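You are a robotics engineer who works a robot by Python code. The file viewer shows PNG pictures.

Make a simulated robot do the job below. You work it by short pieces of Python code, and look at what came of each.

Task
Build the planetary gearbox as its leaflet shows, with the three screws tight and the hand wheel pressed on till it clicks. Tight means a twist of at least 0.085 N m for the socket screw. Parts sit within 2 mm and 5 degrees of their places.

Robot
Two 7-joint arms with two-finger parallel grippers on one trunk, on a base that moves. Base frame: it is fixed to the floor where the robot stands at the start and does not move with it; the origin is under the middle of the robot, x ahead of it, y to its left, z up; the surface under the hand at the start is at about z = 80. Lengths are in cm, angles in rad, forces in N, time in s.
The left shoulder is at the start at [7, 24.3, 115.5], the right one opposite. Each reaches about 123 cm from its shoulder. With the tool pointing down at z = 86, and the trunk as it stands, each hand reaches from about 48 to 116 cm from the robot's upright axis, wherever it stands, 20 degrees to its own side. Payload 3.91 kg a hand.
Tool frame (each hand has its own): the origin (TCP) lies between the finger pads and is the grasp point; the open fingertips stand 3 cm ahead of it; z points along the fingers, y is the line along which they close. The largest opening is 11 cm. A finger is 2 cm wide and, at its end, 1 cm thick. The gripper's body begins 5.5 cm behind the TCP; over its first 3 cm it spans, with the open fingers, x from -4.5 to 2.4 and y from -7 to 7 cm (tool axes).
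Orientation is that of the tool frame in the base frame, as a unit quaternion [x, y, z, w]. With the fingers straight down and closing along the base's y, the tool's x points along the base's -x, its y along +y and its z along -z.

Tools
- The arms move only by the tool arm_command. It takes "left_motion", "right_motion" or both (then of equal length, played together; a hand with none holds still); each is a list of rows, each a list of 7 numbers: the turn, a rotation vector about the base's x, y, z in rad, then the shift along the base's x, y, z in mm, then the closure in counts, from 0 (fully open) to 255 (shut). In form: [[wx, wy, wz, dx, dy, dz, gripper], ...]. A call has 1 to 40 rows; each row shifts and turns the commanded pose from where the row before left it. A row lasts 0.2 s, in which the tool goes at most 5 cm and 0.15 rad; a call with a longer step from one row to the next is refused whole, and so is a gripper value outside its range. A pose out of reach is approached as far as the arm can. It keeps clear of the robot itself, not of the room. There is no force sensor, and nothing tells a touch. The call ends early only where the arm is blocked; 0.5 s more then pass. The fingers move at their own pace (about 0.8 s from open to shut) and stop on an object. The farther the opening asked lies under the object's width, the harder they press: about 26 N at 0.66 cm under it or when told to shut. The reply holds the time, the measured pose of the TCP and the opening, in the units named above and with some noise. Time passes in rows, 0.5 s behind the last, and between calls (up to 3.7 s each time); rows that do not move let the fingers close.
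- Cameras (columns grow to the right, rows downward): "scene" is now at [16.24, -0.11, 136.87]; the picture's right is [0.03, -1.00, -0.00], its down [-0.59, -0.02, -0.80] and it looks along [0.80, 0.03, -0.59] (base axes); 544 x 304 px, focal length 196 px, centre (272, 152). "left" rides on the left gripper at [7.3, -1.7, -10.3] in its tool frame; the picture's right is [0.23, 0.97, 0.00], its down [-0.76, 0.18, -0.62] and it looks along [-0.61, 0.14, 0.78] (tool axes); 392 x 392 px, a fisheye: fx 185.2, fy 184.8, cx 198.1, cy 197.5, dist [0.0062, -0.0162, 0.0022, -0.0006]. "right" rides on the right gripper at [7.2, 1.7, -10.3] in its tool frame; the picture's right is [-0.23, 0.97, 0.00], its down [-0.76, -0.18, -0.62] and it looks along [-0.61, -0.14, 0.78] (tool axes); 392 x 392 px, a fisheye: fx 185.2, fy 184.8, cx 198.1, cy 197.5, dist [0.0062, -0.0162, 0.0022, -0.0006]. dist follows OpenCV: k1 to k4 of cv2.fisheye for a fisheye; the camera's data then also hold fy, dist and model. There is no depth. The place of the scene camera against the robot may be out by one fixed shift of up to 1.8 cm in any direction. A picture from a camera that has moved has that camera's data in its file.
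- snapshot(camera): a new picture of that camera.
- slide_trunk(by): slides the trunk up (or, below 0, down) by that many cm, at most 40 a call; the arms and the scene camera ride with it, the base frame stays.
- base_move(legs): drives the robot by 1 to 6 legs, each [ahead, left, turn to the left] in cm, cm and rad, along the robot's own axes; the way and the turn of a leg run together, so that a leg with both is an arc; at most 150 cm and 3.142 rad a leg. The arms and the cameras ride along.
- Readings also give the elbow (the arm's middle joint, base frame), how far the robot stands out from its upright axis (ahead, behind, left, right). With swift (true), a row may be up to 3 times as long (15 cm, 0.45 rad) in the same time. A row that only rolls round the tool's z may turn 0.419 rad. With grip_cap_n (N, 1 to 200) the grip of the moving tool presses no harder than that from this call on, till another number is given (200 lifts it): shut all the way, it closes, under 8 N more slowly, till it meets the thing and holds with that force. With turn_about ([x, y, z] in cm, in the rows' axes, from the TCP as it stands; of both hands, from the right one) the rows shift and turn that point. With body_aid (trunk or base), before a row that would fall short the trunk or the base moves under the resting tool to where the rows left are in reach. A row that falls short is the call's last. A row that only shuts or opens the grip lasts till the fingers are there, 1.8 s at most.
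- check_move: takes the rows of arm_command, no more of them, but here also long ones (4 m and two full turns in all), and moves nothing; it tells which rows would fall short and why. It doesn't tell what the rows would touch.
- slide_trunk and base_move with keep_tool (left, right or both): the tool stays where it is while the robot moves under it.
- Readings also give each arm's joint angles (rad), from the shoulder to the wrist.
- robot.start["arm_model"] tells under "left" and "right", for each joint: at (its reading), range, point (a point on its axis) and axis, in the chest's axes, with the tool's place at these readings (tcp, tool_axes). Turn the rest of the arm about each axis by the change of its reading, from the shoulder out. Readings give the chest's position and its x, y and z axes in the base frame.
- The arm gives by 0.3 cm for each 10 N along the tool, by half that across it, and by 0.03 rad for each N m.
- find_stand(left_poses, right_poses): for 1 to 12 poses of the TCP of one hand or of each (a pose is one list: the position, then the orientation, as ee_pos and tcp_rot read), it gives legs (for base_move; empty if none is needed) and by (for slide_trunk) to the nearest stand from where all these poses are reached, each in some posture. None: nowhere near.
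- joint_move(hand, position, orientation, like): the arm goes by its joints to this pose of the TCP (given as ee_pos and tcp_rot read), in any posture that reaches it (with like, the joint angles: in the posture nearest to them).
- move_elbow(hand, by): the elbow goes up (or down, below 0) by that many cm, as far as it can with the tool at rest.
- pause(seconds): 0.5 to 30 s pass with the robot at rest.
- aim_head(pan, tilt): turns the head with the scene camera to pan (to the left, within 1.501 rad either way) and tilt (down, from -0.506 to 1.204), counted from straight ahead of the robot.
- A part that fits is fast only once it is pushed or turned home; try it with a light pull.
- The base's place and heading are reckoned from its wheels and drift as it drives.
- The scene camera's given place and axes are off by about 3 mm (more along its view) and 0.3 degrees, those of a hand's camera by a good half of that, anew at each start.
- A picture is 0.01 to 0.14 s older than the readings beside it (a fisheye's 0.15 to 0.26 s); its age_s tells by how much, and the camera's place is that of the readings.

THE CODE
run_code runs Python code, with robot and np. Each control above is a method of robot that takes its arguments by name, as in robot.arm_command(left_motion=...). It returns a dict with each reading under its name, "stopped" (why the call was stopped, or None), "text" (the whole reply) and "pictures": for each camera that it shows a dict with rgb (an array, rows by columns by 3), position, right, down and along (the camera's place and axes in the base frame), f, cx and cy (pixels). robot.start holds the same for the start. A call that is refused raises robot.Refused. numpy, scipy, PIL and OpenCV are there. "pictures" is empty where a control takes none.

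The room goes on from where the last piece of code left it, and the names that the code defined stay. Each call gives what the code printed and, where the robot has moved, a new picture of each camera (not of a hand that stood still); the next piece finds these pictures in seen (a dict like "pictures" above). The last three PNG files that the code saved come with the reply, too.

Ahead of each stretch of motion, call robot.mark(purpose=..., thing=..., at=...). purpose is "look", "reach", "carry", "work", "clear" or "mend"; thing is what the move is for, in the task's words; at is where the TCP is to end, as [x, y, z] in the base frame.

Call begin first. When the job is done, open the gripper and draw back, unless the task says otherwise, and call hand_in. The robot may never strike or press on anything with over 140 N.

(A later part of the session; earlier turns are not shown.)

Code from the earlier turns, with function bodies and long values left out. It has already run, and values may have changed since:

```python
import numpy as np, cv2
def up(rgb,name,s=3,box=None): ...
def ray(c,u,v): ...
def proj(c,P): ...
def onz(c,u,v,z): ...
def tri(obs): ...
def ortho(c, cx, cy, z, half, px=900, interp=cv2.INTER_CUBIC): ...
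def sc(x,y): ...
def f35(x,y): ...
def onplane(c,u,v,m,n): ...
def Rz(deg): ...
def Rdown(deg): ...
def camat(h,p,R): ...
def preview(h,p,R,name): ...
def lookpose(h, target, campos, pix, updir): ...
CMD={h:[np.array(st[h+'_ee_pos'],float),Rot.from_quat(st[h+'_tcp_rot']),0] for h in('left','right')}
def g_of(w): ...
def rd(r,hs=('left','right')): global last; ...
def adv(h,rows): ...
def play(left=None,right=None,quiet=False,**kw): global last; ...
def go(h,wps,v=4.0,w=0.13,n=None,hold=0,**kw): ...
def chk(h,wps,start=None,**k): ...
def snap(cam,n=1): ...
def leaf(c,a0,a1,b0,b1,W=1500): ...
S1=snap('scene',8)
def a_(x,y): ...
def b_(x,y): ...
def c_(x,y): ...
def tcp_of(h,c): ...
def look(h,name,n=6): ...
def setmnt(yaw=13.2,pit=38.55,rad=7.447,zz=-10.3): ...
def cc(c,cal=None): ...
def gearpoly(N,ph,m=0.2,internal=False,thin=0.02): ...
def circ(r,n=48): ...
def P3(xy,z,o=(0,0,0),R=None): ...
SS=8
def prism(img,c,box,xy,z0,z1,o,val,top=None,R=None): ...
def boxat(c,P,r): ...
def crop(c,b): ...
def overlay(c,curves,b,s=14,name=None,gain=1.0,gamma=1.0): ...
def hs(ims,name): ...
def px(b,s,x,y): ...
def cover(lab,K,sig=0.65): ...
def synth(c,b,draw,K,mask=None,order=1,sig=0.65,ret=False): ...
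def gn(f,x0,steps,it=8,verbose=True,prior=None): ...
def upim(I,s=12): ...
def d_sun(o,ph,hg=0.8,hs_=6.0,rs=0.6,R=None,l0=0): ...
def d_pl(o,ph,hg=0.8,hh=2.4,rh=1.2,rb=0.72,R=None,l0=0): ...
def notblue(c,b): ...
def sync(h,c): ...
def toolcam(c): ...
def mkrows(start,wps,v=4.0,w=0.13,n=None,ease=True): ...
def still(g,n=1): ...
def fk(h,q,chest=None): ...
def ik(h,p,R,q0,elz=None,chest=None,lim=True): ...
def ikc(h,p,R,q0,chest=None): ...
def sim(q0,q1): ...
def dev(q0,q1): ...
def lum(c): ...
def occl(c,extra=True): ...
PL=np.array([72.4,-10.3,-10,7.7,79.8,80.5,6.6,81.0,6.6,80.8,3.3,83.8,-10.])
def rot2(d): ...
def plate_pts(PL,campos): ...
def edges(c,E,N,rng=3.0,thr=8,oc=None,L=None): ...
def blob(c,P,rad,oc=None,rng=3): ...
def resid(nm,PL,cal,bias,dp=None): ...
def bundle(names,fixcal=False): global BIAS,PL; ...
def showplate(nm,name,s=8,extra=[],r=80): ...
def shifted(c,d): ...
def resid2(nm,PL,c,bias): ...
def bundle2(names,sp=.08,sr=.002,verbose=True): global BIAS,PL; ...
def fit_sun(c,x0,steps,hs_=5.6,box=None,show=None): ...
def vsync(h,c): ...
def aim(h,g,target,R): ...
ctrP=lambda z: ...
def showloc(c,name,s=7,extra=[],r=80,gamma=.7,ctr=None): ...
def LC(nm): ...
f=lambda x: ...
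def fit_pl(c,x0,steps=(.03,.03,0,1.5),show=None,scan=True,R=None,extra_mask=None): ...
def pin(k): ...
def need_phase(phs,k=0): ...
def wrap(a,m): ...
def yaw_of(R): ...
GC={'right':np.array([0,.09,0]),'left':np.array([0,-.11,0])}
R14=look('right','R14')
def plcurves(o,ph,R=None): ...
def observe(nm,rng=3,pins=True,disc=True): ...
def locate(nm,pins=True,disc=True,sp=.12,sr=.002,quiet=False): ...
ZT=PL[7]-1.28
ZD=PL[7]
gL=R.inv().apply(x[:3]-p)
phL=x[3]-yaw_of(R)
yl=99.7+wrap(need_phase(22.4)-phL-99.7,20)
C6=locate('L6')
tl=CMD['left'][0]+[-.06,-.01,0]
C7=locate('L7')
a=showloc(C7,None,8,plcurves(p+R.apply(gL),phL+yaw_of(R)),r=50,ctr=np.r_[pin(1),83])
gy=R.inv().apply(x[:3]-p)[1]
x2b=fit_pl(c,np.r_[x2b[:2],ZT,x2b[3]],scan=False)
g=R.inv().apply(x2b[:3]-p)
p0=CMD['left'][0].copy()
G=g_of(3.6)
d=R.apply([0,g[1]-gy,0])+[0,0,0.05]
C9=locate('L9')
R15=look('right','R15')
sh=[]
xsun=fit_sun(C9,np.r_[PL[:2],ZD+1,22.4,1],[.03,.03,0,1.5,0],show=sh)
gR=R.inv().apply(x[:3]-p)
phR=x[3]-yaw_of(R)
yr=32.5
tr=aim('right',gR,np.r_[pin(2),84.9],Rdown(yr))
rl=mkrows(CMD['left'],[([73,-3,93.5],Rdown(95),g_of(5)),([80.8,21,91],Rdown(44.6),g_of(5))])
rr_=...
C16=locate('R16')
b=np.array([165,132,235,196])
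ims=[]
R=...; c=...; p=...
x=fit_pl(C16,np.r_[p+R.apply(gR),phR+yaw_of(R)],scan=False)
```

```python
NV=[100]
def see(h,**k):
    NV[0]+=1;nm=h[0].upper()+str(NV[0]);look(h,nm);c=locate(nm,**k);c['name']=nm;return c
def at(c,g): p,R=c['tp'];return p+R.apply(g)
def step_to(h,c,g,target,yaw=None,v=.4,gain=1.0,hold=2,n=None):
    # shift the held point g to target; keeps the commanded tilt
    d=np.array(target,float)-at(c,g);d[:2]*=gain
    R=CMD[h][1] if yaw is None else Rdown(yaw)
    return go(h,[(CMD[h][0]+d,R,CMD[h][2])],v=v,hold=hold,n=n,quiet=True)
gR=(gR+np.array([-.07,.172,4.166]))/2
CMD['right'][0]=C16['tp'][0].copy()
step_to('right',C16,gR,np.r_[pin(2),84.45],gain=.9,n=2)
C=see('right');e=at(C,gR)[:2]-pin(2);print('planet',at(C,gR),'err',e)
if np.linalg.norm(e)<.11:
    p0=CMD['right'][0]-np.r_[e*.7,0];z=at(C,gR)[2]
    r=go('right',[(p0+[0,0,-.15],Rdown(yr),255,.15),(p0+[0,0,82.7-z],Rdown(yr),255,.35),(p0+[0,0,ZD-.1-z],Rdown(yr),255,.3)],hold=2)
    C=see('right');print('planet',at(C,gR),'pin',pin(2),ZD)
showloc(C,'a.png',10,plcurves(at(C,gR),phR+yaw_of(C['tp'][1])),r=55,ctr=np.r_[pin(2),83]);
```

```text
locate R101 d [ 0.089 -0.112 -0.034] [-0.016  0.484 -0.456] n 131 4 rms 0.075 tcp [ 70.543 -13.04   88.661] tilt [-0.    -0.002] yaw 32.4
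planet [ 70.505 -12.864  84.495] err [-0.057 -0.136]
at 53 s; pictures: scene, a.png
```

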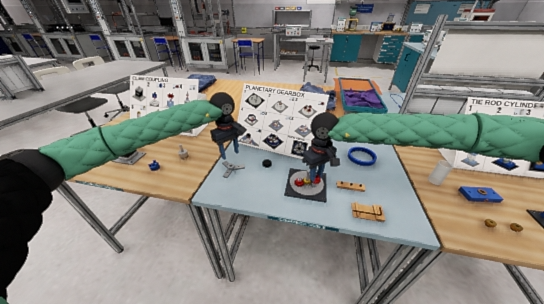

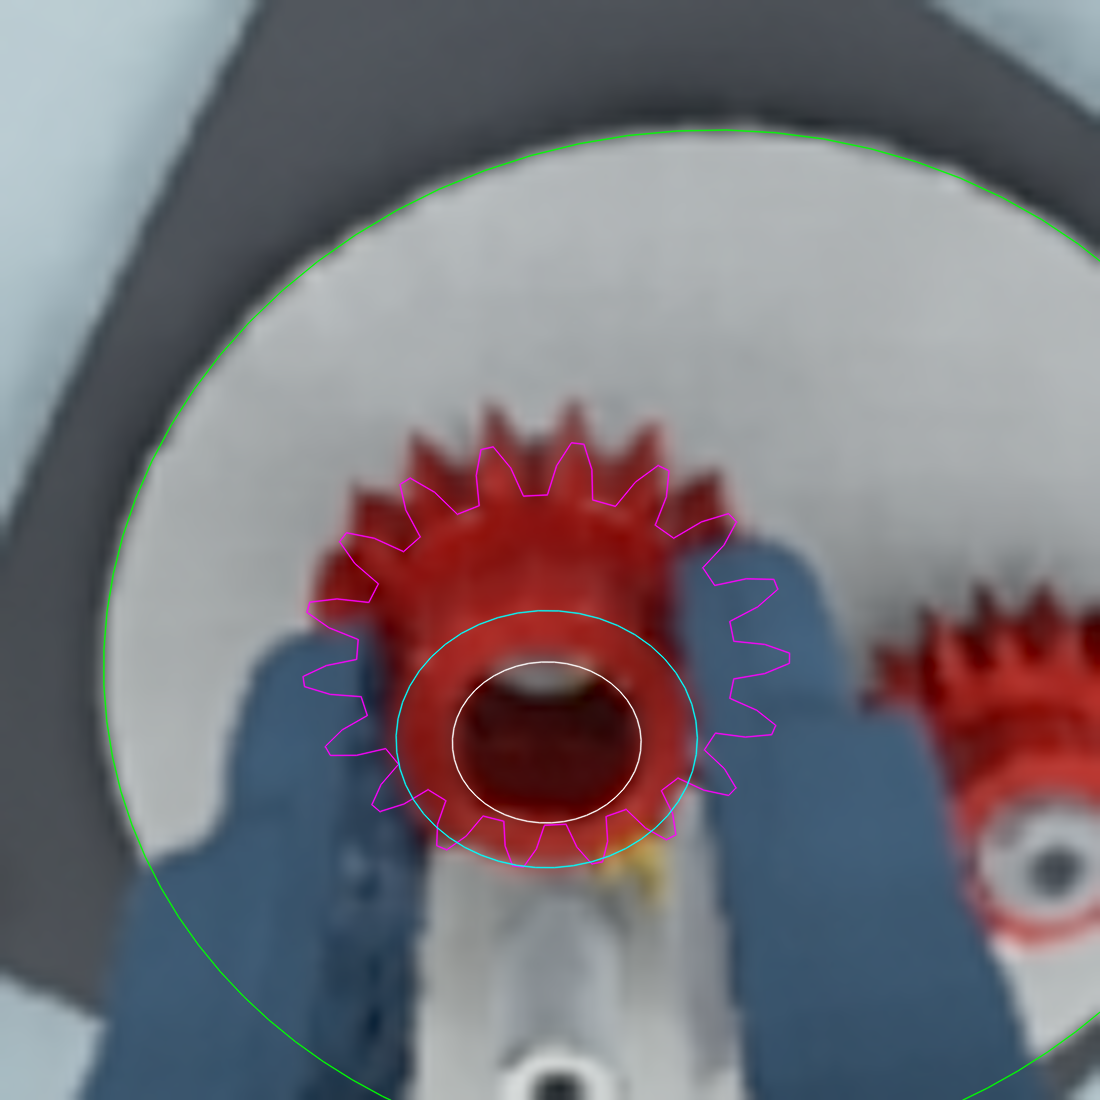

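```python
p0=CMD['right'][0]-np.r_[e*.8,0];z=at(C,gR)[2]
r=go('right',[(p0+[0,0,-.1],Rdown(yr),255,.12),(p0+[0,0,82.7-z],Rdown(yr),255,.35)],hold=2)
C=see('right');print('planet',at(C,gR),'pin',pin(2))
if at(C,gR)[2]<82.9:
    r=go('right',[(CMD['right'][0]+[0,0,ZD-.12-at(C,gR)[2]],Rdown(yr),255,.3)],hold=2)
    C=see('right');print('planet',at(C,gR),'pin',pin(2),ZD)
showloc(C,'a.png',10,plcurves(at(C,gR),phR+yaw_of(C['tp'][1])),r=55,ctr=np.r_[pin(2),83]);
```

```text
right pos [ 70.51 -12.88  87.  ] err [-0.16  -0.075  0.179] roterr [ 0.002 -0.008 -0.002] open 2.3 q [ 1.569  0.742 -1.742  1.965 -1.655  1.403 -2.477]
t 55.2 stopped None
locate R102 d [ 0.058 -0.053  0.011] [ 1.413  0.381 -1.798] n 121 3 rms 0.08 tcp [ 70.612 -12.892  87.019] tilt [ 0.004 -0.005] yaw 32.5
planet [ 70.586 -12.698  82.853] pin [ 70.562 -12.728]
right pos [ 70.61 -12.77  85.72] err [-0.06   0.035  0.409] roterr [ 0.002 -0.001  0.007] open 2.3 q [ 1.552  0.74  -1.747  1.955 -1.665  1.393 -2.489]
t 57.1 stopped None
locate R103 d [ 0.072 -0.176  0.14 ] [ 2.261  1.308 -2.507] n 116 4 rms 0.072 tcp [ 70.65  -12.921  85.7  ] tilt [ 0.005 -0.001] yaw 32.8
planet [ 70.606 -12.724  81.535] pin [ 70.562 -12.728] 81.46351683251062
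at 57 s; pictures: scene, right, a.png
```

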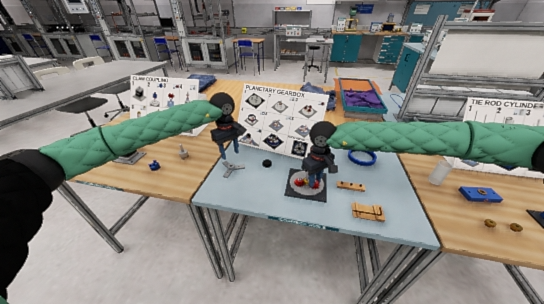

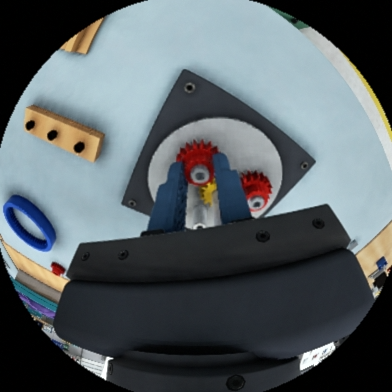

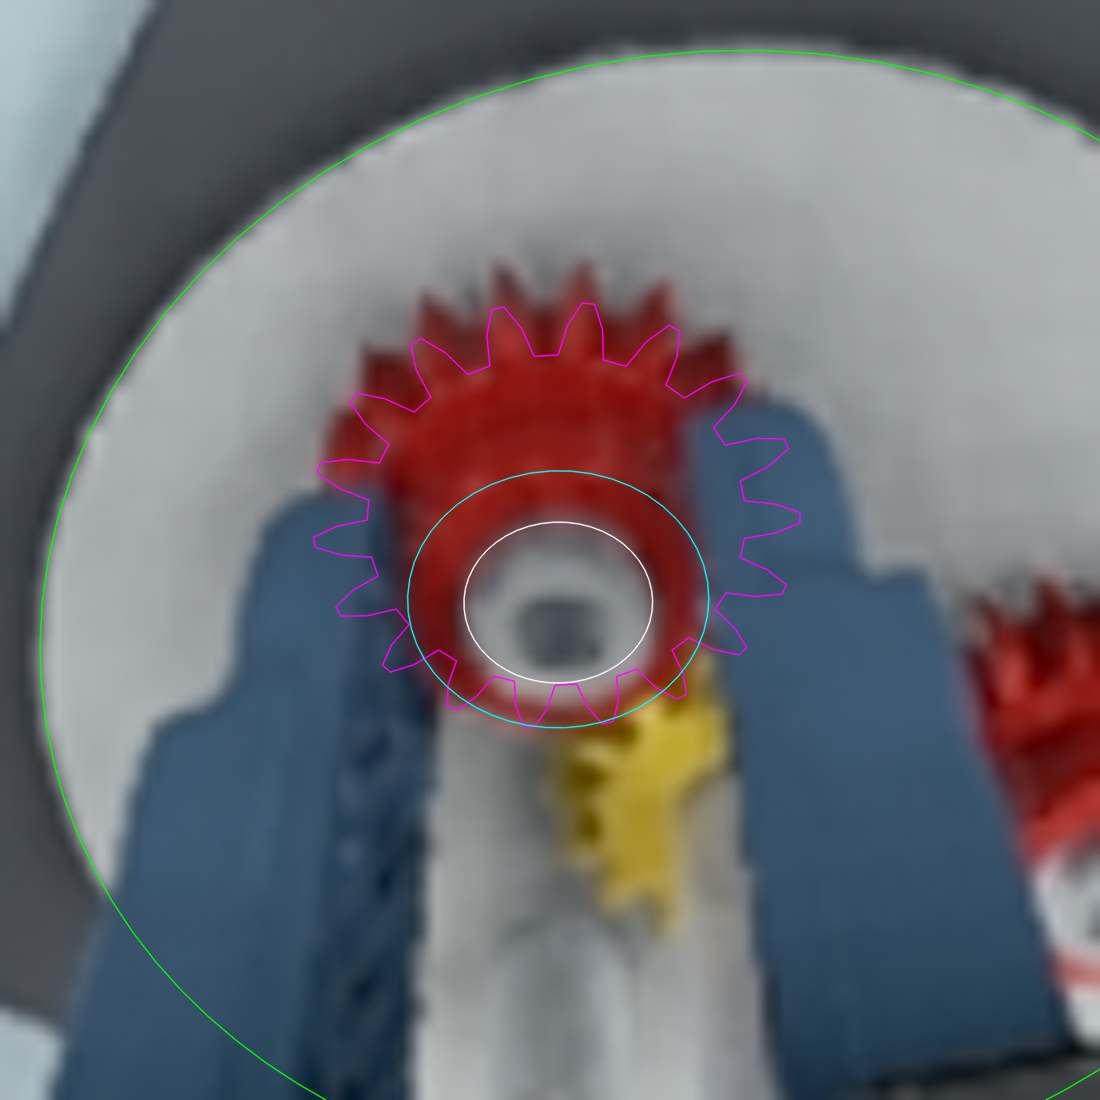

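```python
G=g_of(3.6);robot.mark(purpose='clear',thing='planet gear',at=[70.6,-12.9,91.5])
p0=CMD['right'][0].copy()
rr_=[[0,0,0,0,0,3.0,round(G)]]+still(G,1)+mkrows([p0+[0,0,.3],Rdown(yr),G],[(p0+[0,0,6.3],Rdown(yr),G)],v=2)+still(G,1)
r=play(right=rr_);C=see('right');vsync('right',C);RA=C
def a_(x,y): return (325+x/12-.5,125+y/12-.5)
def redc(c,P,r=12):
    b=boxat(c,P,r);I=crop(c,b);w=np.clip(I[...,0]-np.maximum(I[...,1],I[...,2])-10,0,30);yy,xx=np.mgrid[b[1]:b[3],b[0]:b[2]];return (w*xx).sum()/w.sum(),(w*yy).sum()/w.sum()
d2=np.array([78.82,-29.8,81.2])-onz(S1,*redc(S1,[78.3,-30.7,81.2],8),81.2);P3r=onz(S1,*redc(S1,[106,-36.4,81.2],8),81.2)+d2;print(d2,P3r)
G=g_of(4.6)
wr=[([74,-21,94],Rdown(20),G),([84,-32,94],Rdown(0),G),([100,-35.5,93],Rdown(-15),G),([P3r[0],P3r[1],89.5],Rdown(-15),G,3)]
chk('right',wr+[([P3r[0],P3r[1],84.3],Rdown(-15),G)])
up(C['rgb'],'a.png',7,(110,50,300,220))
```

```text
right pos [ 70.58 -12.76  91.78] err [-0.09   0.045  0.169] roterr [ 0.002 -0.001  0.007] open 3.57 q [ 1.627  0.747 -1.716  1.974 -1.585  1.449 -2.489]
t 58.7 stopped None
locate R104 d [ 0.108 -0.034 -0.197] [1.19  0.896 0.225] n 140 5 rms 0.075 tcp [ 70.69  -12.825  91.502] tilt [ 0.004 -0.   ] yaw 32.9
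[0.43  1.173 0.   ] [110.255 -36.316  81.2  ]
every row is in reach
at 59 s; pictures: scene, right, a.png
```

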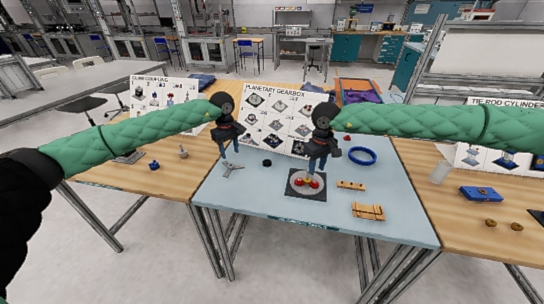

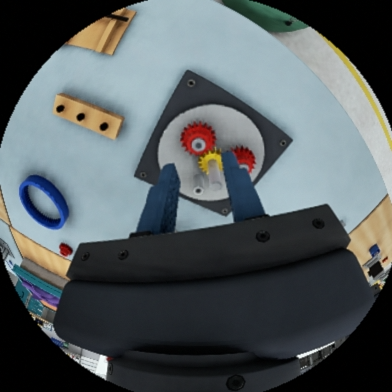

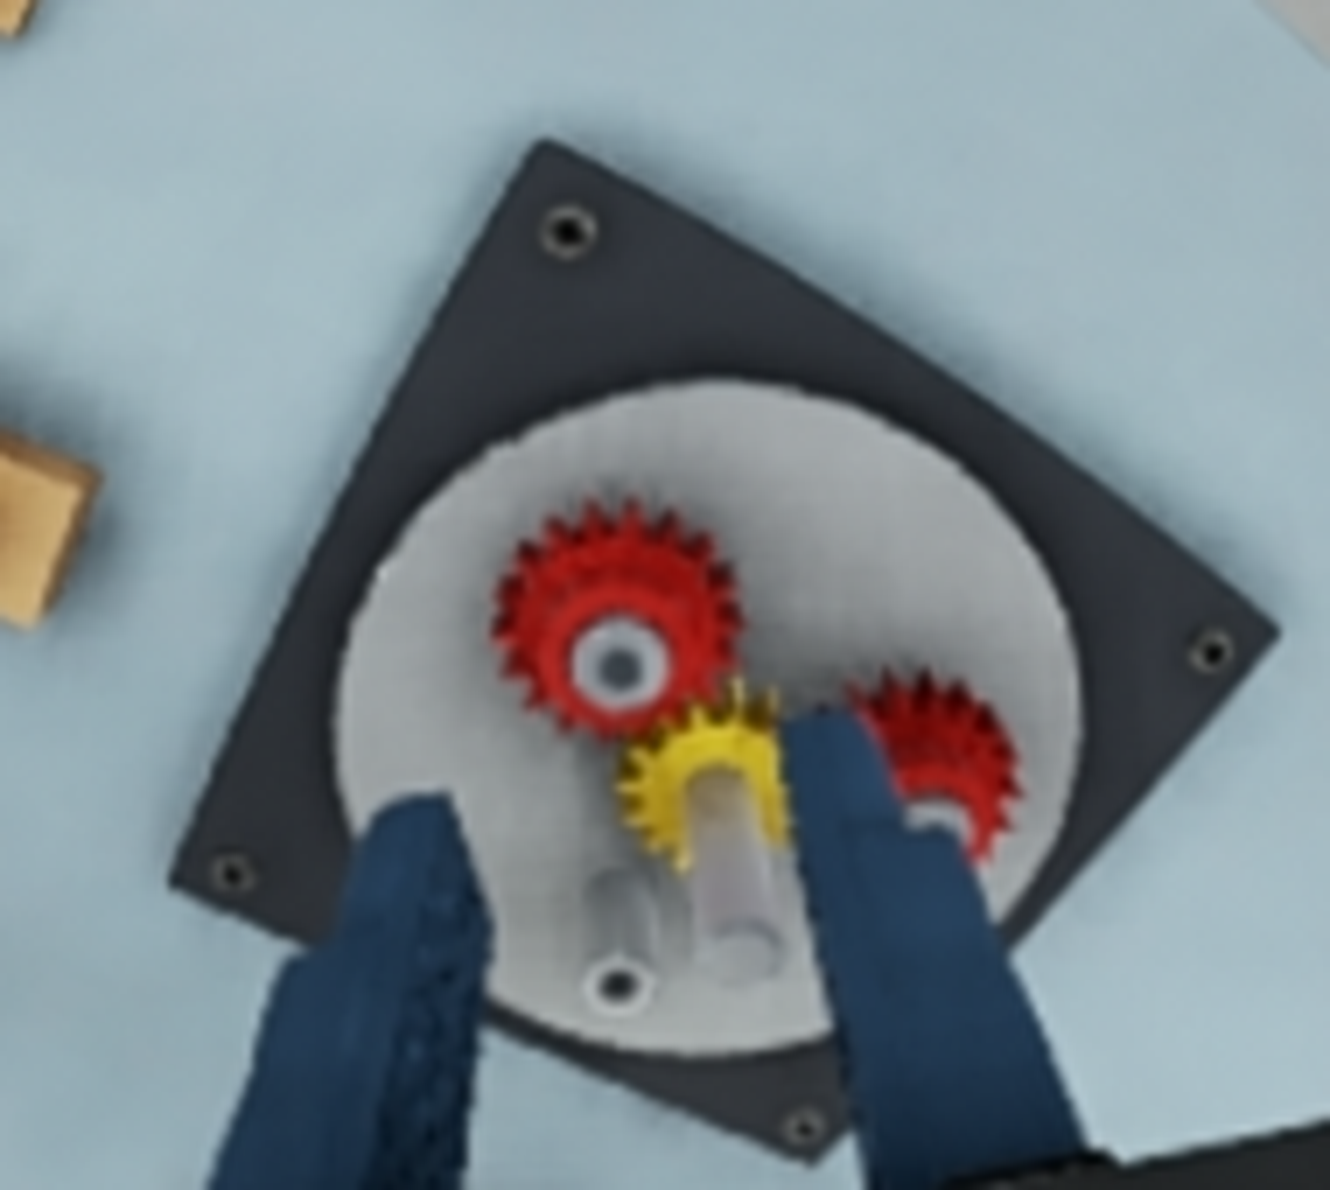

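```python
Pa=onz(RA,*redc(RA,onz(RA,66,249,81.2),8),81.2);print(Pa, onz(S1,*a_(256,165),81.2)+d2)
P3r=(Pa+onz(S1,*a_(256,165),81.2)+d2)/2
wr=[([74,-21,94],Rdown(20),G),([84,-32,94],Rdown(0),G),([100,-35.5,93],Rdown(-15),G),([P3r[0],P3r[1],89.5],Rdown(-15),G,3)]
robot.mark(purpose='reach',thing='planet gear',at=[float(P3r[0]),float(P3r[1]),84.4])
r=go('right',wr,hold=2)
R17=look('right','R17');c=cc(R17);sh=[];x3=fit_pl(c,np.r_[onz(c,*redc(c,[P3r[0],P3r[1],81.2],22),81.2)[:2],ZT,0],show=sh);hs(sh,'a.png');print(c['tp'][0])
```

```text
[106.25  -35.472  81.2  ] [105.943 -34.974  81.2  ]
right pos [105.9  -35.42  89.56] err [-0.197 -0.197  0.06 ] roterr [-0.006  0.003  0.003] open 4.59 q [ 1.546  0.497 -1.667  0.806 -1.518  1.473 -2.574]
t 62.1 stopped None
fit [106.264 -35.213  80.184   7.236] rms 8.12
[105.967 -35.333  89.558]
at 62 s; pictures: scene, right, a.png
```

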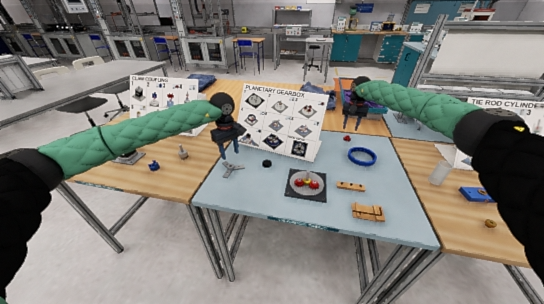

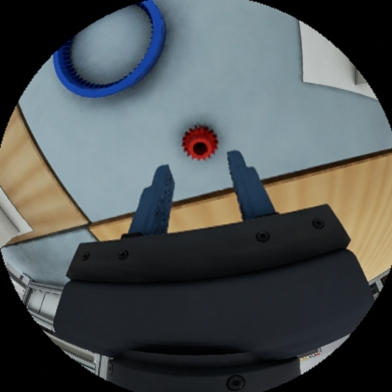

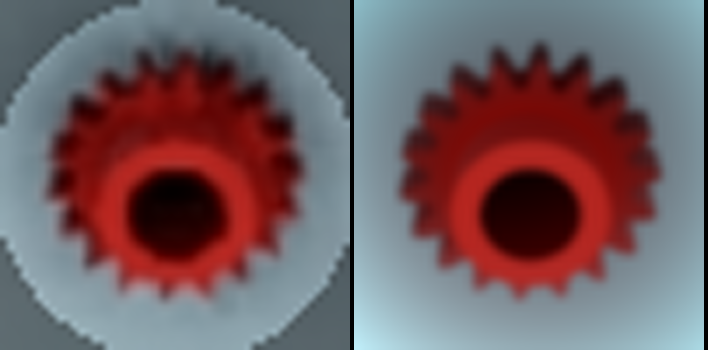

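```python
sync('right',R17)
tr=aim('right',GC['right'],[x3[0],x3[1],84.45],Rdown(-15))
rows=mkrows(CMD['right'],[(tr+[0,0,2.5],Rdown(-15),G),(tr,Rdown(-15),G,1.3)],v=1.8)+still(G,1)+still(255,3)
r=play(right=rows)
R18=look('right','R18');c=cc(R18);sh=[];x=fit_pl(c,x3,show=sh,scan=False);p,R=c['tp'];gR=R.inv().apply(x[:3]-p);phR=x[3]-yaw_of(R);print(p,gR,phR%20)
xs_=fit_sun(RA,np.r_[PL[:2],ZD+1,22.4,1],[0,0,0,1.5,0])
if 2.0<r['right_opening']<2.45:
    yr=-10+wrap(12.5-phR+10,20);print(yr)
    tr=aim('right',gR,np.r_[pin(0),84.9],Rdown(yr))
    robot.mark(purpose='carry',thing='planet gear',at=[float(x) for x in aim('right',gR,np.r_[pin(0),ZD],Rdown(yr))])
    r=go('right',[(CMD['right'][0]+[0,0,3],Rdown(-15),255,1.5),([101,-35.5,91],Rdown(-15),255),([84,-32,92],Rdown(-13),255),([77,-22,92],Rdown(yr),255),(tr+[0,-2.5,1.2],Rdown(yr),255,3),(tr,Rdown(yr),255,1.5)],hold=3)
    C=see('right');p,R=C['tp'];print('planet',at(C,gR),'pin',pin(0))
    b=np.array([165,132,235,196]);ims=[]
    for c in(cc(R18),C):
        p,R=c['tp'];ims.append(overlay(c,plcurves(p+R.apply(gR),phR+yaw_of(R)),b,11,gamma=.6))
    hs(ims,'a.png')
```

```text
sync right true [105.967 -35.333  89.558] off [-0.129 -0.11   0.058] [-0.003  0.002  0.005]
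right pos [106.21 -35.32  84.59] err [-0.013  0.044  0.14 ] roterr [ 0.     0.002 -0.005] open 2.24 q [ 1.494  0.476 -1.665  0.764 -1.525  1.421 -2.588]
t 65.0 stopped None
fit [106.236 -35.051  80.184   7.27 ] rms 6.64
[106.13  -35.217  84.539] [-0.061  0.195  4.355] 2.4815000357190407
fit [ 72.701 -10.215  82.464  23.67    1.   ] rms 19.47
-9.98150003571904
right pos [ 75.74 -11.06  89.45] err [-0.113 -0.067  0.195] roterr [ 0.002 -0.002 -0.004] open 2.24 q [ 1.58   0.674 -1.712  1.838 -1.609  1.429 -1.796]
t 69.2 stopped None
locate R105 d [ 0.007 -0.027 -0.023] [2.492 0.158 0.108] n 152 6 rms 0.109 tcp [ 75.57  -10.995  89.517] tilt [ 0.007 -0.002] yaw -10.2
planet [ 75.671 -10.782  85.164] pin [ 75.946 -10.812]
at 69 s; pictures: scene, right, a.png
```

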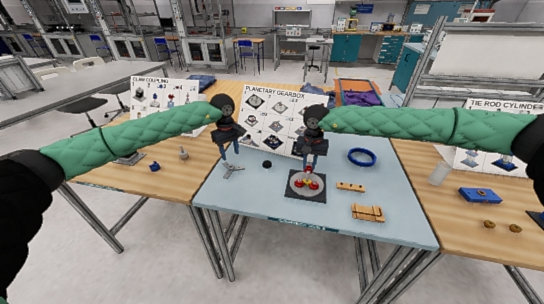

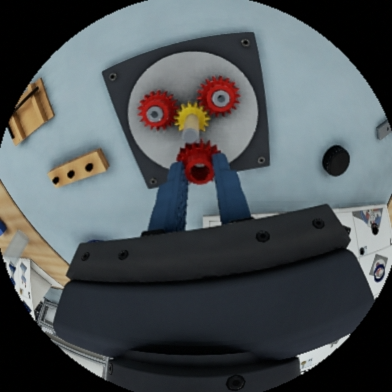

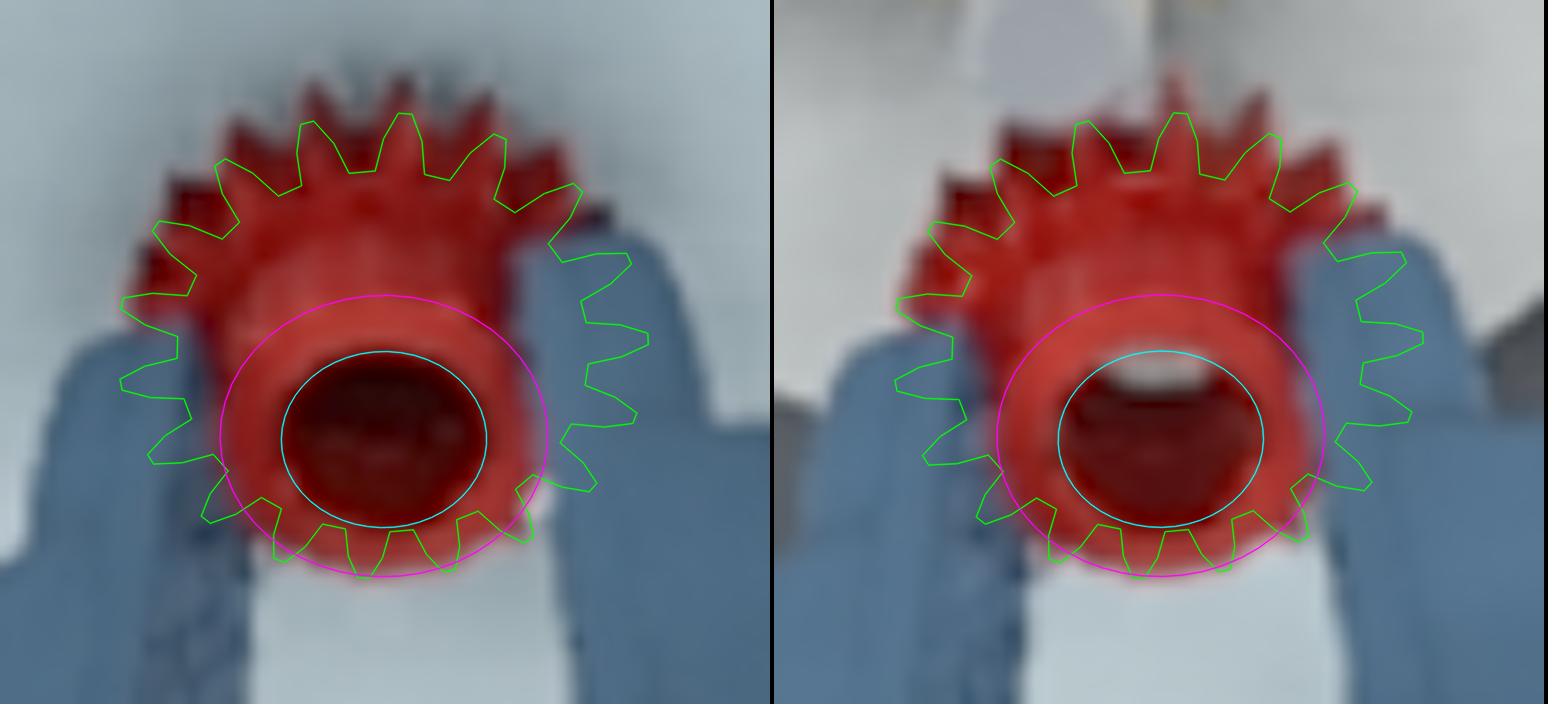

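```python
def fit_train(c,ks,x0,show=None,mask=None,free=False):
    b=boxat(c,[PL[0],PL[1],82.5],int(np.linalg.norm(proj(c,[PL[0],PL[1],82.5]+5.6*np.array(c['right']))-proj(c,[PL[0],PL[1],82.5]))))
    m=notblue(c,b);yy,xx=np.mgrid[b[1]:b[3],b[0]:b[2]];mm=np.zeros_like(m)
    for P,r in [(np.r_[pin(k),ZD+1],2.35) for k in ks]+[(np.r_[PL[:2],ZD+1],2.0)]:
        t=np.zeros(m.shape,np.uint8);cv2.fillPoly(t,[np.round(proj(c,P3(circ(r),0,P))-b[:2]).astype(np.int32)],1);mm|=t>0
    m&=mm
    if mask is not None: m&=mask(c,b)
    def dr(x):
        def d(lab,c,b):
            os=np.r_[PL[:2],ZD];gs=[(gearpoly(15,x[0]),os,1)]+[(gearpoly(18,x[1+i]),np.r_[pin(k),ZD],5) for i,k in enumerate(ks)]
            for g,o,l in gs: prism(lab,c,b,g,0,1,o,l,l+1)
            for g,o,l in gs: prism(lab,c,b,g,1,1,o,l+1,l+1)
            for k in ks:
                o=np.r_[pin(k),ZD];prism(lab,c,b,circ(1.15,24),1,2.22,o,7,8);prism(lab,c,b,circ(.68,24),2.22,2.78,o,9,9);prism(lab,c,b,circ(.26,16),2.78,2.78,o,10,10)
            prism(lab,c,b,circ(.6,24),1,5.7,os,3,4)
        return d
    f=lambda x:synth(c,b,dr(x),11,m,order=1)
    x=gn(f,x0,[1.5]*len(x0),8)
    if show is not None: show+=[upim(crop(c,b)*(.6+.4*m[...,None]),7),upim(synth(c,b,dr(x),11,m,1,ret=True),7)]
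    return x
sh=[];ph=fit_train(C,[1,2],[22.5,12.5,12.5],sh);hs(sh,'b.png');print(need_phase(ph[0]))
want=(need_phase(ph[0])+ph[1]+ph[2])/3;yr=-10+wrap(want-phR+10,20);print(want,yr)
CMD['right'][0]=C['tp'][0].copy()
step_to('right',C,gR,np.r_[pin(0),84.5],yaw=yr,gain=.9,n=2)
C=see('right');e=at(C,gR)[:2]-pin(0);print('planet',at(C,gR),'err',e)
```

```text
fit [22.752 12.223 12.646] rms 18.14
11.959721841856918
12.27609134505483 -10.20540869066421
locate R106 d [-0.047 -0.104 -0.004] [3.549 0.906 0.628] n 152 6 rms 0.121 tcp [ 75.862 -11.018  88.705] tilt [0.007 0.   ] yaw -10.7
planet [ 75.957 -10.808  84.351] err [0.011 0.004]
at 70 s; pictures: scene, right, b.png
```

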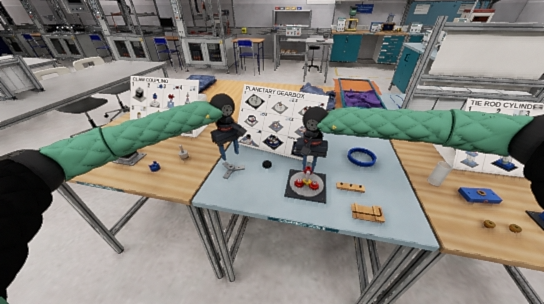

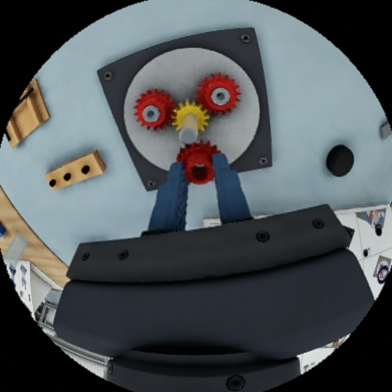

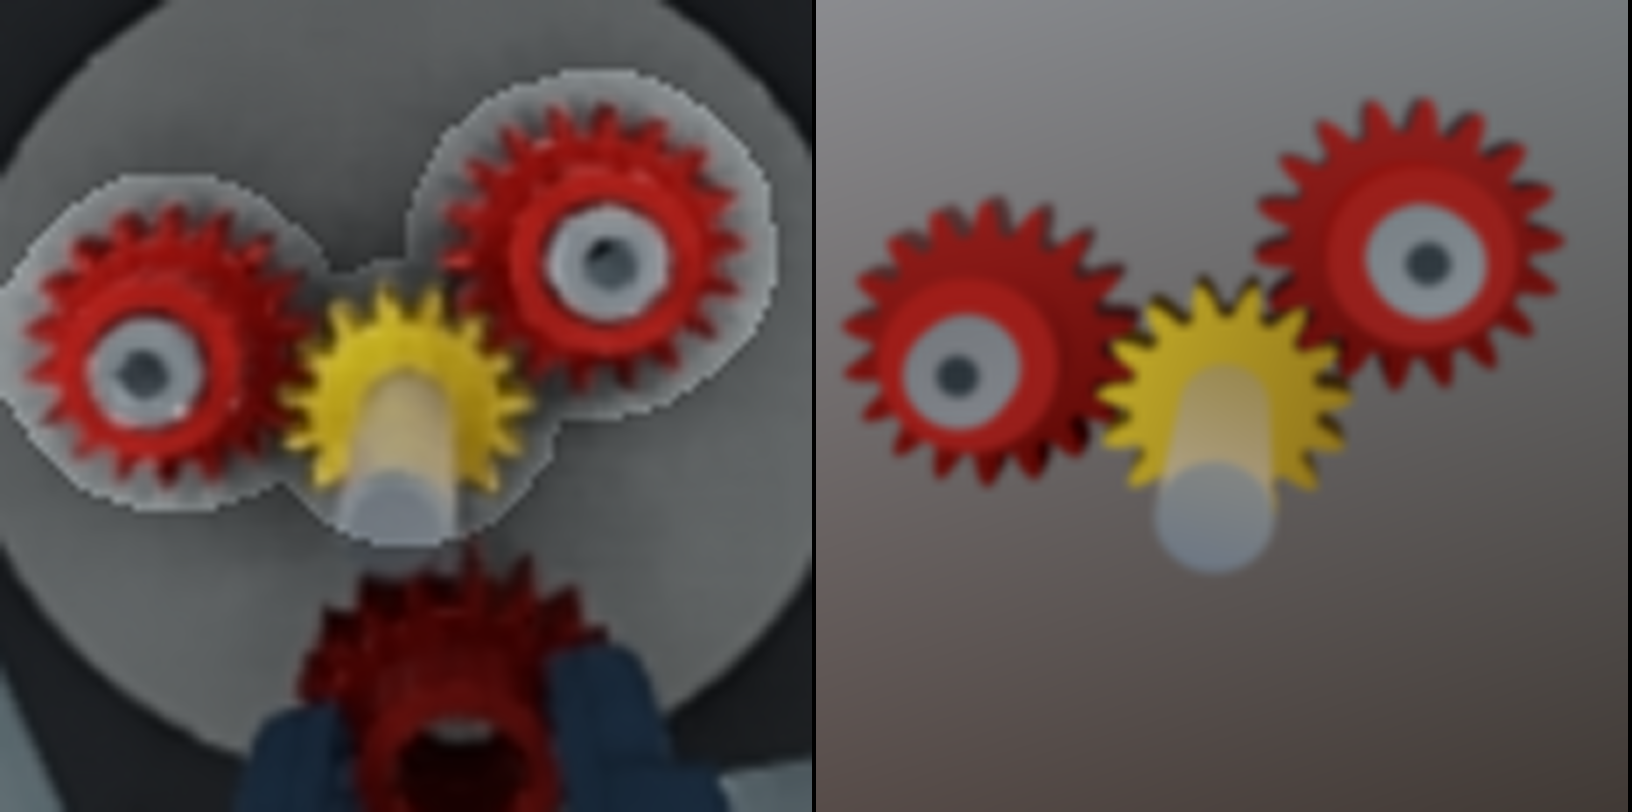

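```python
z=at(C,gR)[2];p0=CMD['right'][0].copy();yr+=0.3
r=go('right',[(p0+[0,0,82.7-z],Rdown(yr),255,.35),(p0+[0,0,ZD-.12-z],Rdown(yr),255,.3)],hold=2)
C=see('right');print('planet',at(C,gR),'pin',pin(0),ZD)
a=showloc(C,None,7,plcurves(at(C,gR),phR+yaw_of(C['tp'][1])),r=55,ctr=np.r_[pin(0),83]);ims=[a]
x=fit_pl(C,np.r_[at(C,gR),phR+yaw_of(C['tp'][1])],scan=False);print(C['tp'][1].inv().apply(x[:3]-C['tp'][0]),gR)
if at(C,gR)[2]<ZD+.22:
    G=g_of(3.6);robot.mark(purpose='clear',thing='planet gear',at=[75.9,-11,92])
    p0=CMD['right'][0].copy()
    r=play(right=[[0,0,0,0,0,2.0,round(G)]]+still(G,1)+mkrows([p0+[0,0,.2],Rdown(yr),G],[(p0+[0,0,6.5],Rdown(yr),G)],v=2)+still(G,1))
    C=see('right');RB_=C;ims.append(showloc(C,None,7,[],r=60))
hs(ims,'a.png')
```

```text
right pos [ 76.09 -11.    85.94] err [0.272 0.022 0.094] roterr [ 0.004 -0.002 -0.005] open 2.24 q [ 1.539  0.663 -1.728  1.815 -1.646  1.398 -1.803]
t 72.7 stopped None
locate R107 d [-0.009 -0.235 -0.098] [4.548 1.276 0.287] n 159 7 rms 0.12 tcp [ 75.862 -11.03   85.927] tilt [0.007 0.001] yaw -10.1
planet [ 75.953 -10.817  81.573] pin [ 75.946 -10.812] 81.46351683251062
fit [ 75.966 -10.846  81.573  13.748] rms 24.11
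[-0.079  0.17   4.355] [-0.061  0.195  4.355]
right pos [ 75.97 -10.81  92.44] err [0.152 0.212 0.094] roterr [ 0.004 -0.    -0.005] open 3.65 q [ 1.609  0.672 -1.696  1.834 -1.576  1.461 -1.803]
t 74.8 stopped None
locate R108 d [-0.076 -0.171 -0.036] [ 0.015  0.783 -1.58 ] n 171 7 rms 0.097 tcp [ 75.868 -11.009  92.436] tilt [0.003 0.001] yaw -10.1
at 75 s; pictures: scene, right, a.png
```

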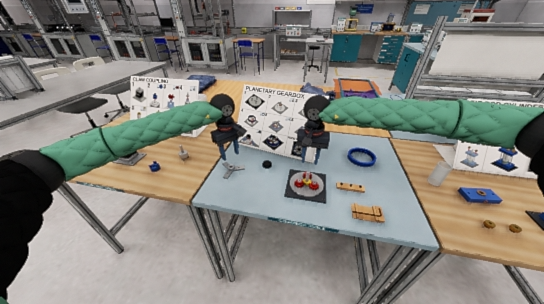

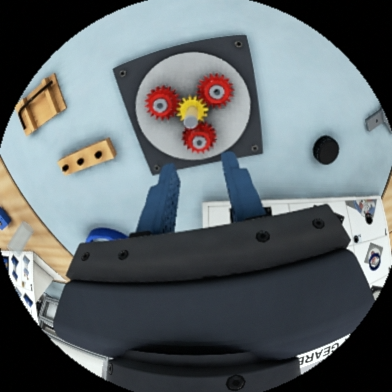

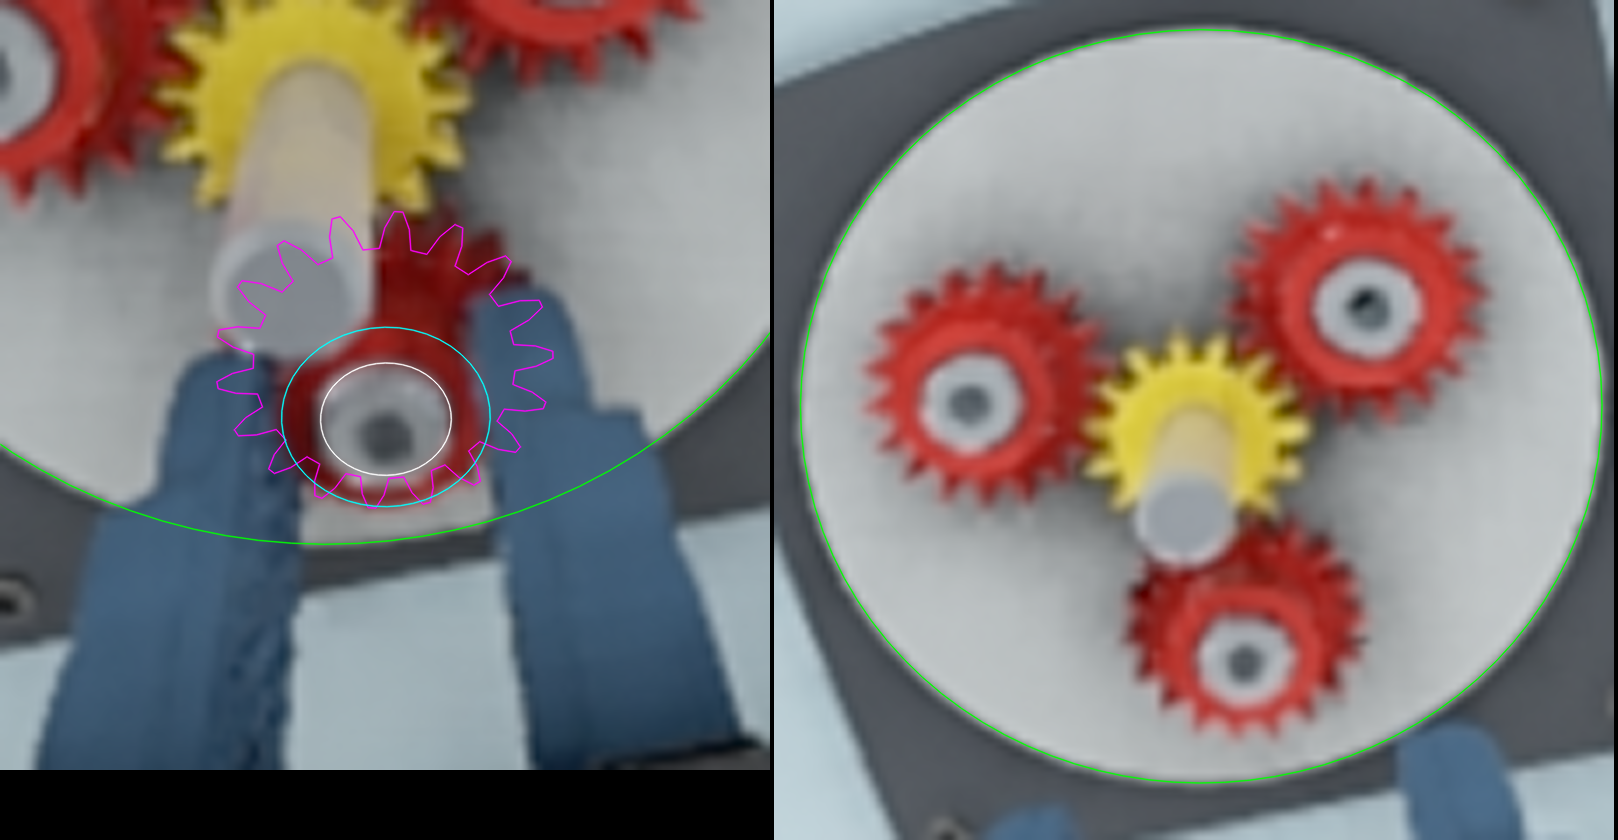

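```python
names=['L0','L5','L6','L8','L9','R1','R2','R5','R6','R7','R8','R9','R11','R12','R13','R16','R101','R103','R104','R105','R107','R108']
for nm in names: observe(nm,1.5,pins=nm not in('R13','R14'))
bundle2(names,sp=.1,sr=.0015,verbose=False)
ZT=PL[7]-1.28;ZD=PL[7]
RB_=locate('R108');ph=fit_train(RB_,[0,1,2],[22.5,12.5,12.5,12.5])
ims=[]
for nm in('R13','R17','R104','R2'):
    c=LC(nm);b=boxat(c,[91,-38,81],58);ims.append(overlay(c,[P3(circ(5.9),81.8,[91,-38,0])],b,7,gamma=.6))
hs(ims[:2],'a.png');hs(ims[2:3],'b.png')
```

```text
PL [ 72.712 -10.269 -10.367   7.779  80.235  80.732   6.595  81.425   6.58   81.192   3.313  84.162 -10.383]
L [-0.096  0.167 -0.103] [-0.241  3.631 -1.682] R [-0.206 -0.1    0.104] [-3.388  0.598  0.601] [ 0.038 -0.03 ]
locate R108 d [-0.058 -0.108 -0.013] [-0.522  0.288 -1.375] n 171 7 rms 0.076 tcp [ 75.892 -10.95   92.464] tilt [0.002 0.001] yaw -10.1
fit [22.744 12.224 12.285 12.708] rms 19.58
at 75 s; pictures: a.png, b.png
```

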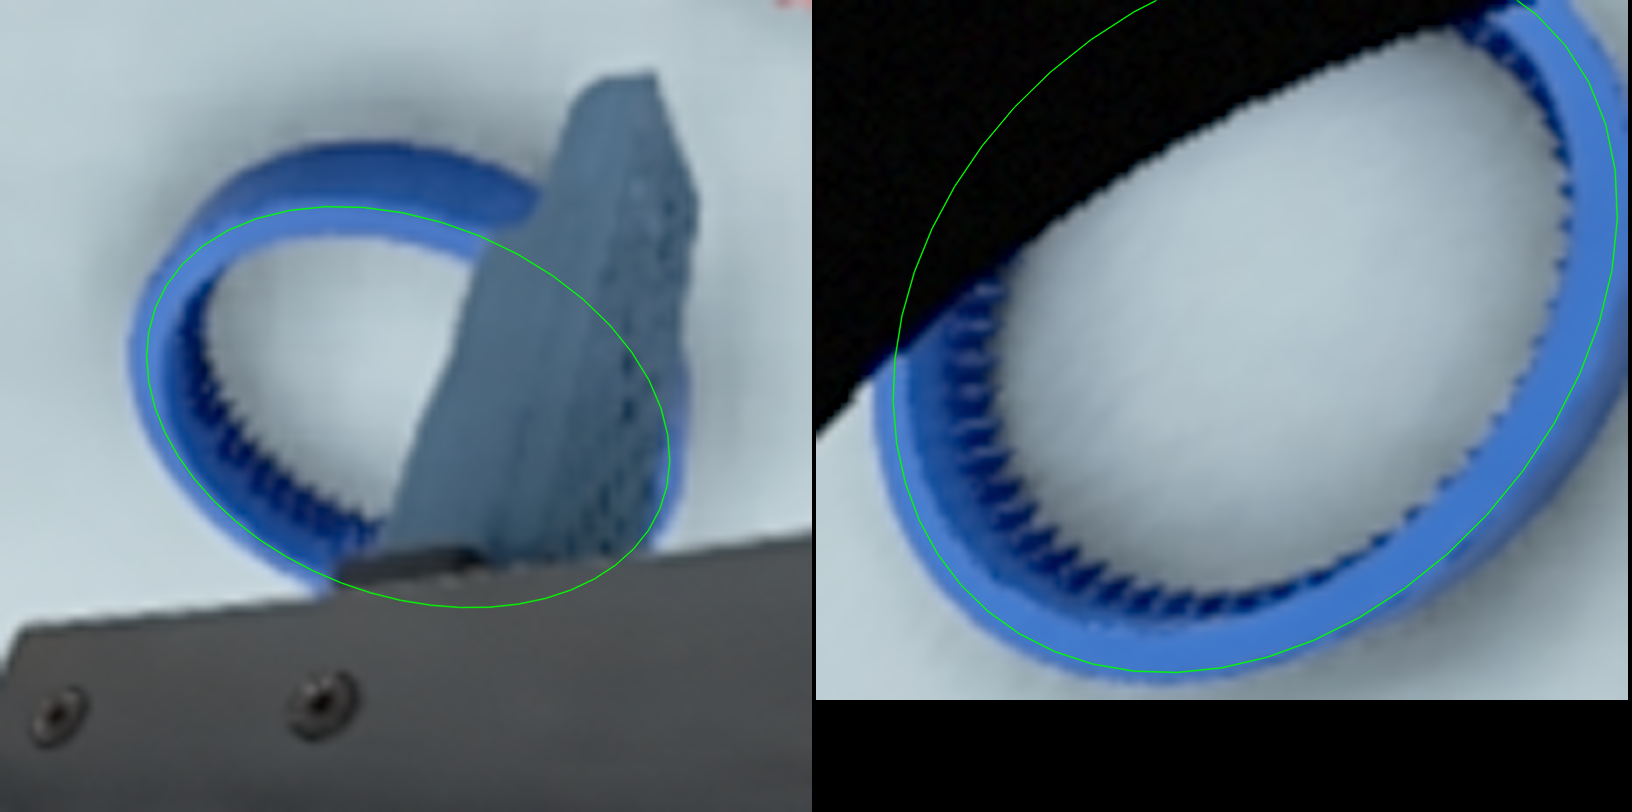

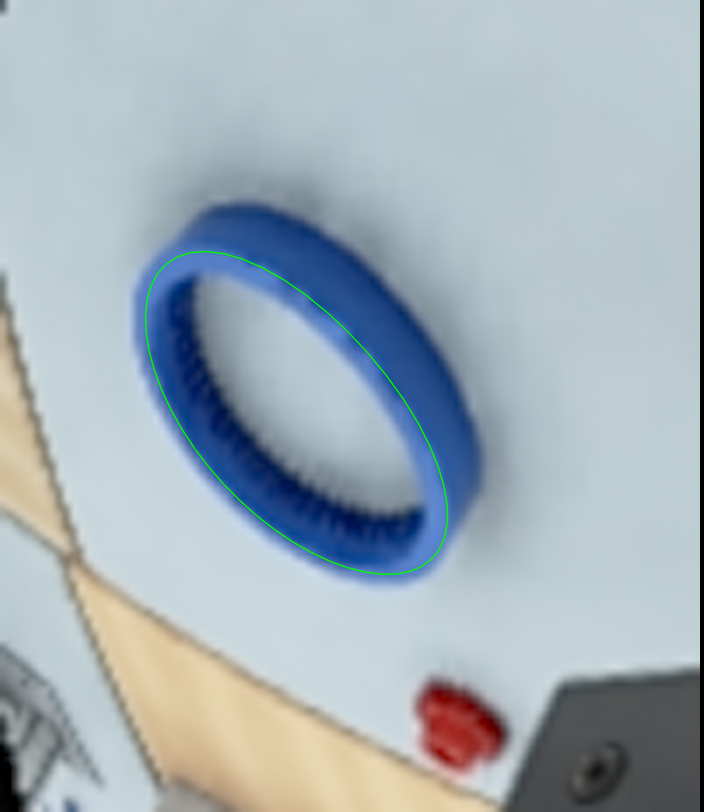

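```python
def d_ring(o,ph,H=2.2,ro=6.15,ri=5.35,ht=1.0,R=None,l0=0,dz=.05):
    def dr(lab,c,b):
        def pp(xy,z): return np.round(((proj(c,P3(xy,z,o,R))-b[:2]+.5)*SS-.5)*16).astype(np.int32)
        G=gearpoly(51,ph,internal=True);Co,Cm,Ci=circ(ro,90),circ((ro+ri)/2,90),circ(ri,90)
        def sweep(A,B,z0,z1,l):
            a0,a1,b0,b1=pp(A,z0),pp(A,z1),pp(B,z0),pp(B,z1);return a0,a1,b0,b1
        n1=max(int(ht/dz),2);n2=max(int((H-ht)/dz),2)
        for (z0,z1,n,In,l) in((0,ht,n1,G,1),(ht,H,n2,Ci,3)):
            P0=[pp(q,z0) for q in(Co,Cm,In)];P1=[pp(q,z1) for q in(Co,Cm,In)]
            for t in np.linspace(0,1,n):
                Q=[np.round(a+(b_-a)*t).astype(np.int32) for a,b_ in zip(P0,P1)]
                cv2.fillPoly(lab,[Q[0],Q[1]],l0+4,shift=4);cv2.fillPoly(lab,[Q[1],Q[2]],l0+l,shift=4)
            cv2.fillPoly(lab,[P1[0],P1[2]],l0+(2 if l==1 else 5),shift=4)
    return dr
def fingermask(c,b,o=None,grow=5):
    # finger and body outline from a simple model of the hand
    o=c.get('open',11) if o is None else o;d=toolcam(c);m=np.zeros((392,392),np.uint8)
    for s in(-1,1):
        for (z0,z1,t0,t1,w) in((3.0,1.0,1.15,1.2,1.05),(1.2,-6,1.85,2.3,1.15)):
            P=np.array([[x*w,s*(o/2+y),z] for z,t in((z0,t0),(z1,t1)) for x in(-1,1) for y in(0,t)]);cv2.fillConvexPoly(m,cv2.convexHull(np.round(proj(d,P)).astype(np.int32)),1)
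    yy,xx=np.mgrid[:392,:392];s=1 if c['hand']=='right' else -1
    m|=((yy>222-s*(xx-198)*0.16)|(np.hypot(xx-198,yy-197.5)>198)).astype(np.uint8)
    m=cv2.dilate(m,np.ones((grow,grow),np.uint8));return m[b[1]:b[3],b[0]:b[2]]==0
def ringbox(c,o,pad=5):
    uv=proj(c,np.vstack([P3(circ(6.2),z,o) for z in(0,2.2)]));return np.clip(np.r_[uv.min(0)-pad,uv.max(0)+pad],0,392).astype(int)
def ringmask(c,b,o,r0=4.3,r1=6.6,z1=2.3):
    t=np.zeros((b[3]-b[1],b[2]-b[0]),np.uint8)
    for z in np.linspace(-.1,z1,12): cv2.fillPoly(t,[np.round(proj(c,P3(circ(r),z,o))-b[:2]).astype(np.int32) for r in(r1,r0)],1)
    return (t>0)&fingermask(c,b)
o0=[91.1,-38.1,ZT]
vs=[(LC(n),) for n in('R17','R104','R13')];vs=[(c,ringbox(c,o0)) for c, in vs];ms=[ringmask(c,b,o0) for c,b in vs]
f=lambda x:np.concatenate([synth(c,b,d_ring(x[:3],*x[3:]),6,m,order=2) for (c,b),m in zip(vs,ms)])
x0=np.array([91.1,-38.1,ZT,0,2.2,6.15,5.35,1.0])
x0=gn(f,x0,[.05,.05,.05,0,.05,.04,.04,0],5)
sc_=[(f(np.r_[x0[:3],p,x0[4:]])**2).mean() for p in np.arange(0,7.06,.7)];print(np.round(sc_,1));x0[3]=.7*np.argmin(sc_)
xr=gn(f,x0,[.04,.04,.05,.5,.05,.04,.04,.08],5)
hs([np.vstack([upim(crop(c,b)*(.6+.4*m[...,None]),5),upim(synth(c,b,d_ring(xr[:3],*xr[3:]),6,m,2,ret=True),5)]) for (c,b),m in zip(vs,ms)],'a.png')
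```

```text
fit [ 90.887 -37.888  79.568   0.      2.587   6.148   5.351   1.   ] rms 11.68
[136.4 136.4 136.8 137.  136.8 136.2 135.9 135.9 136.  136.2 136.2]
fit [ 90.852 -37.912  78.998   4.507   3.127   6.174   5.358   1.56 ] rms 10.89
at 75 s; pictures: a.png
```

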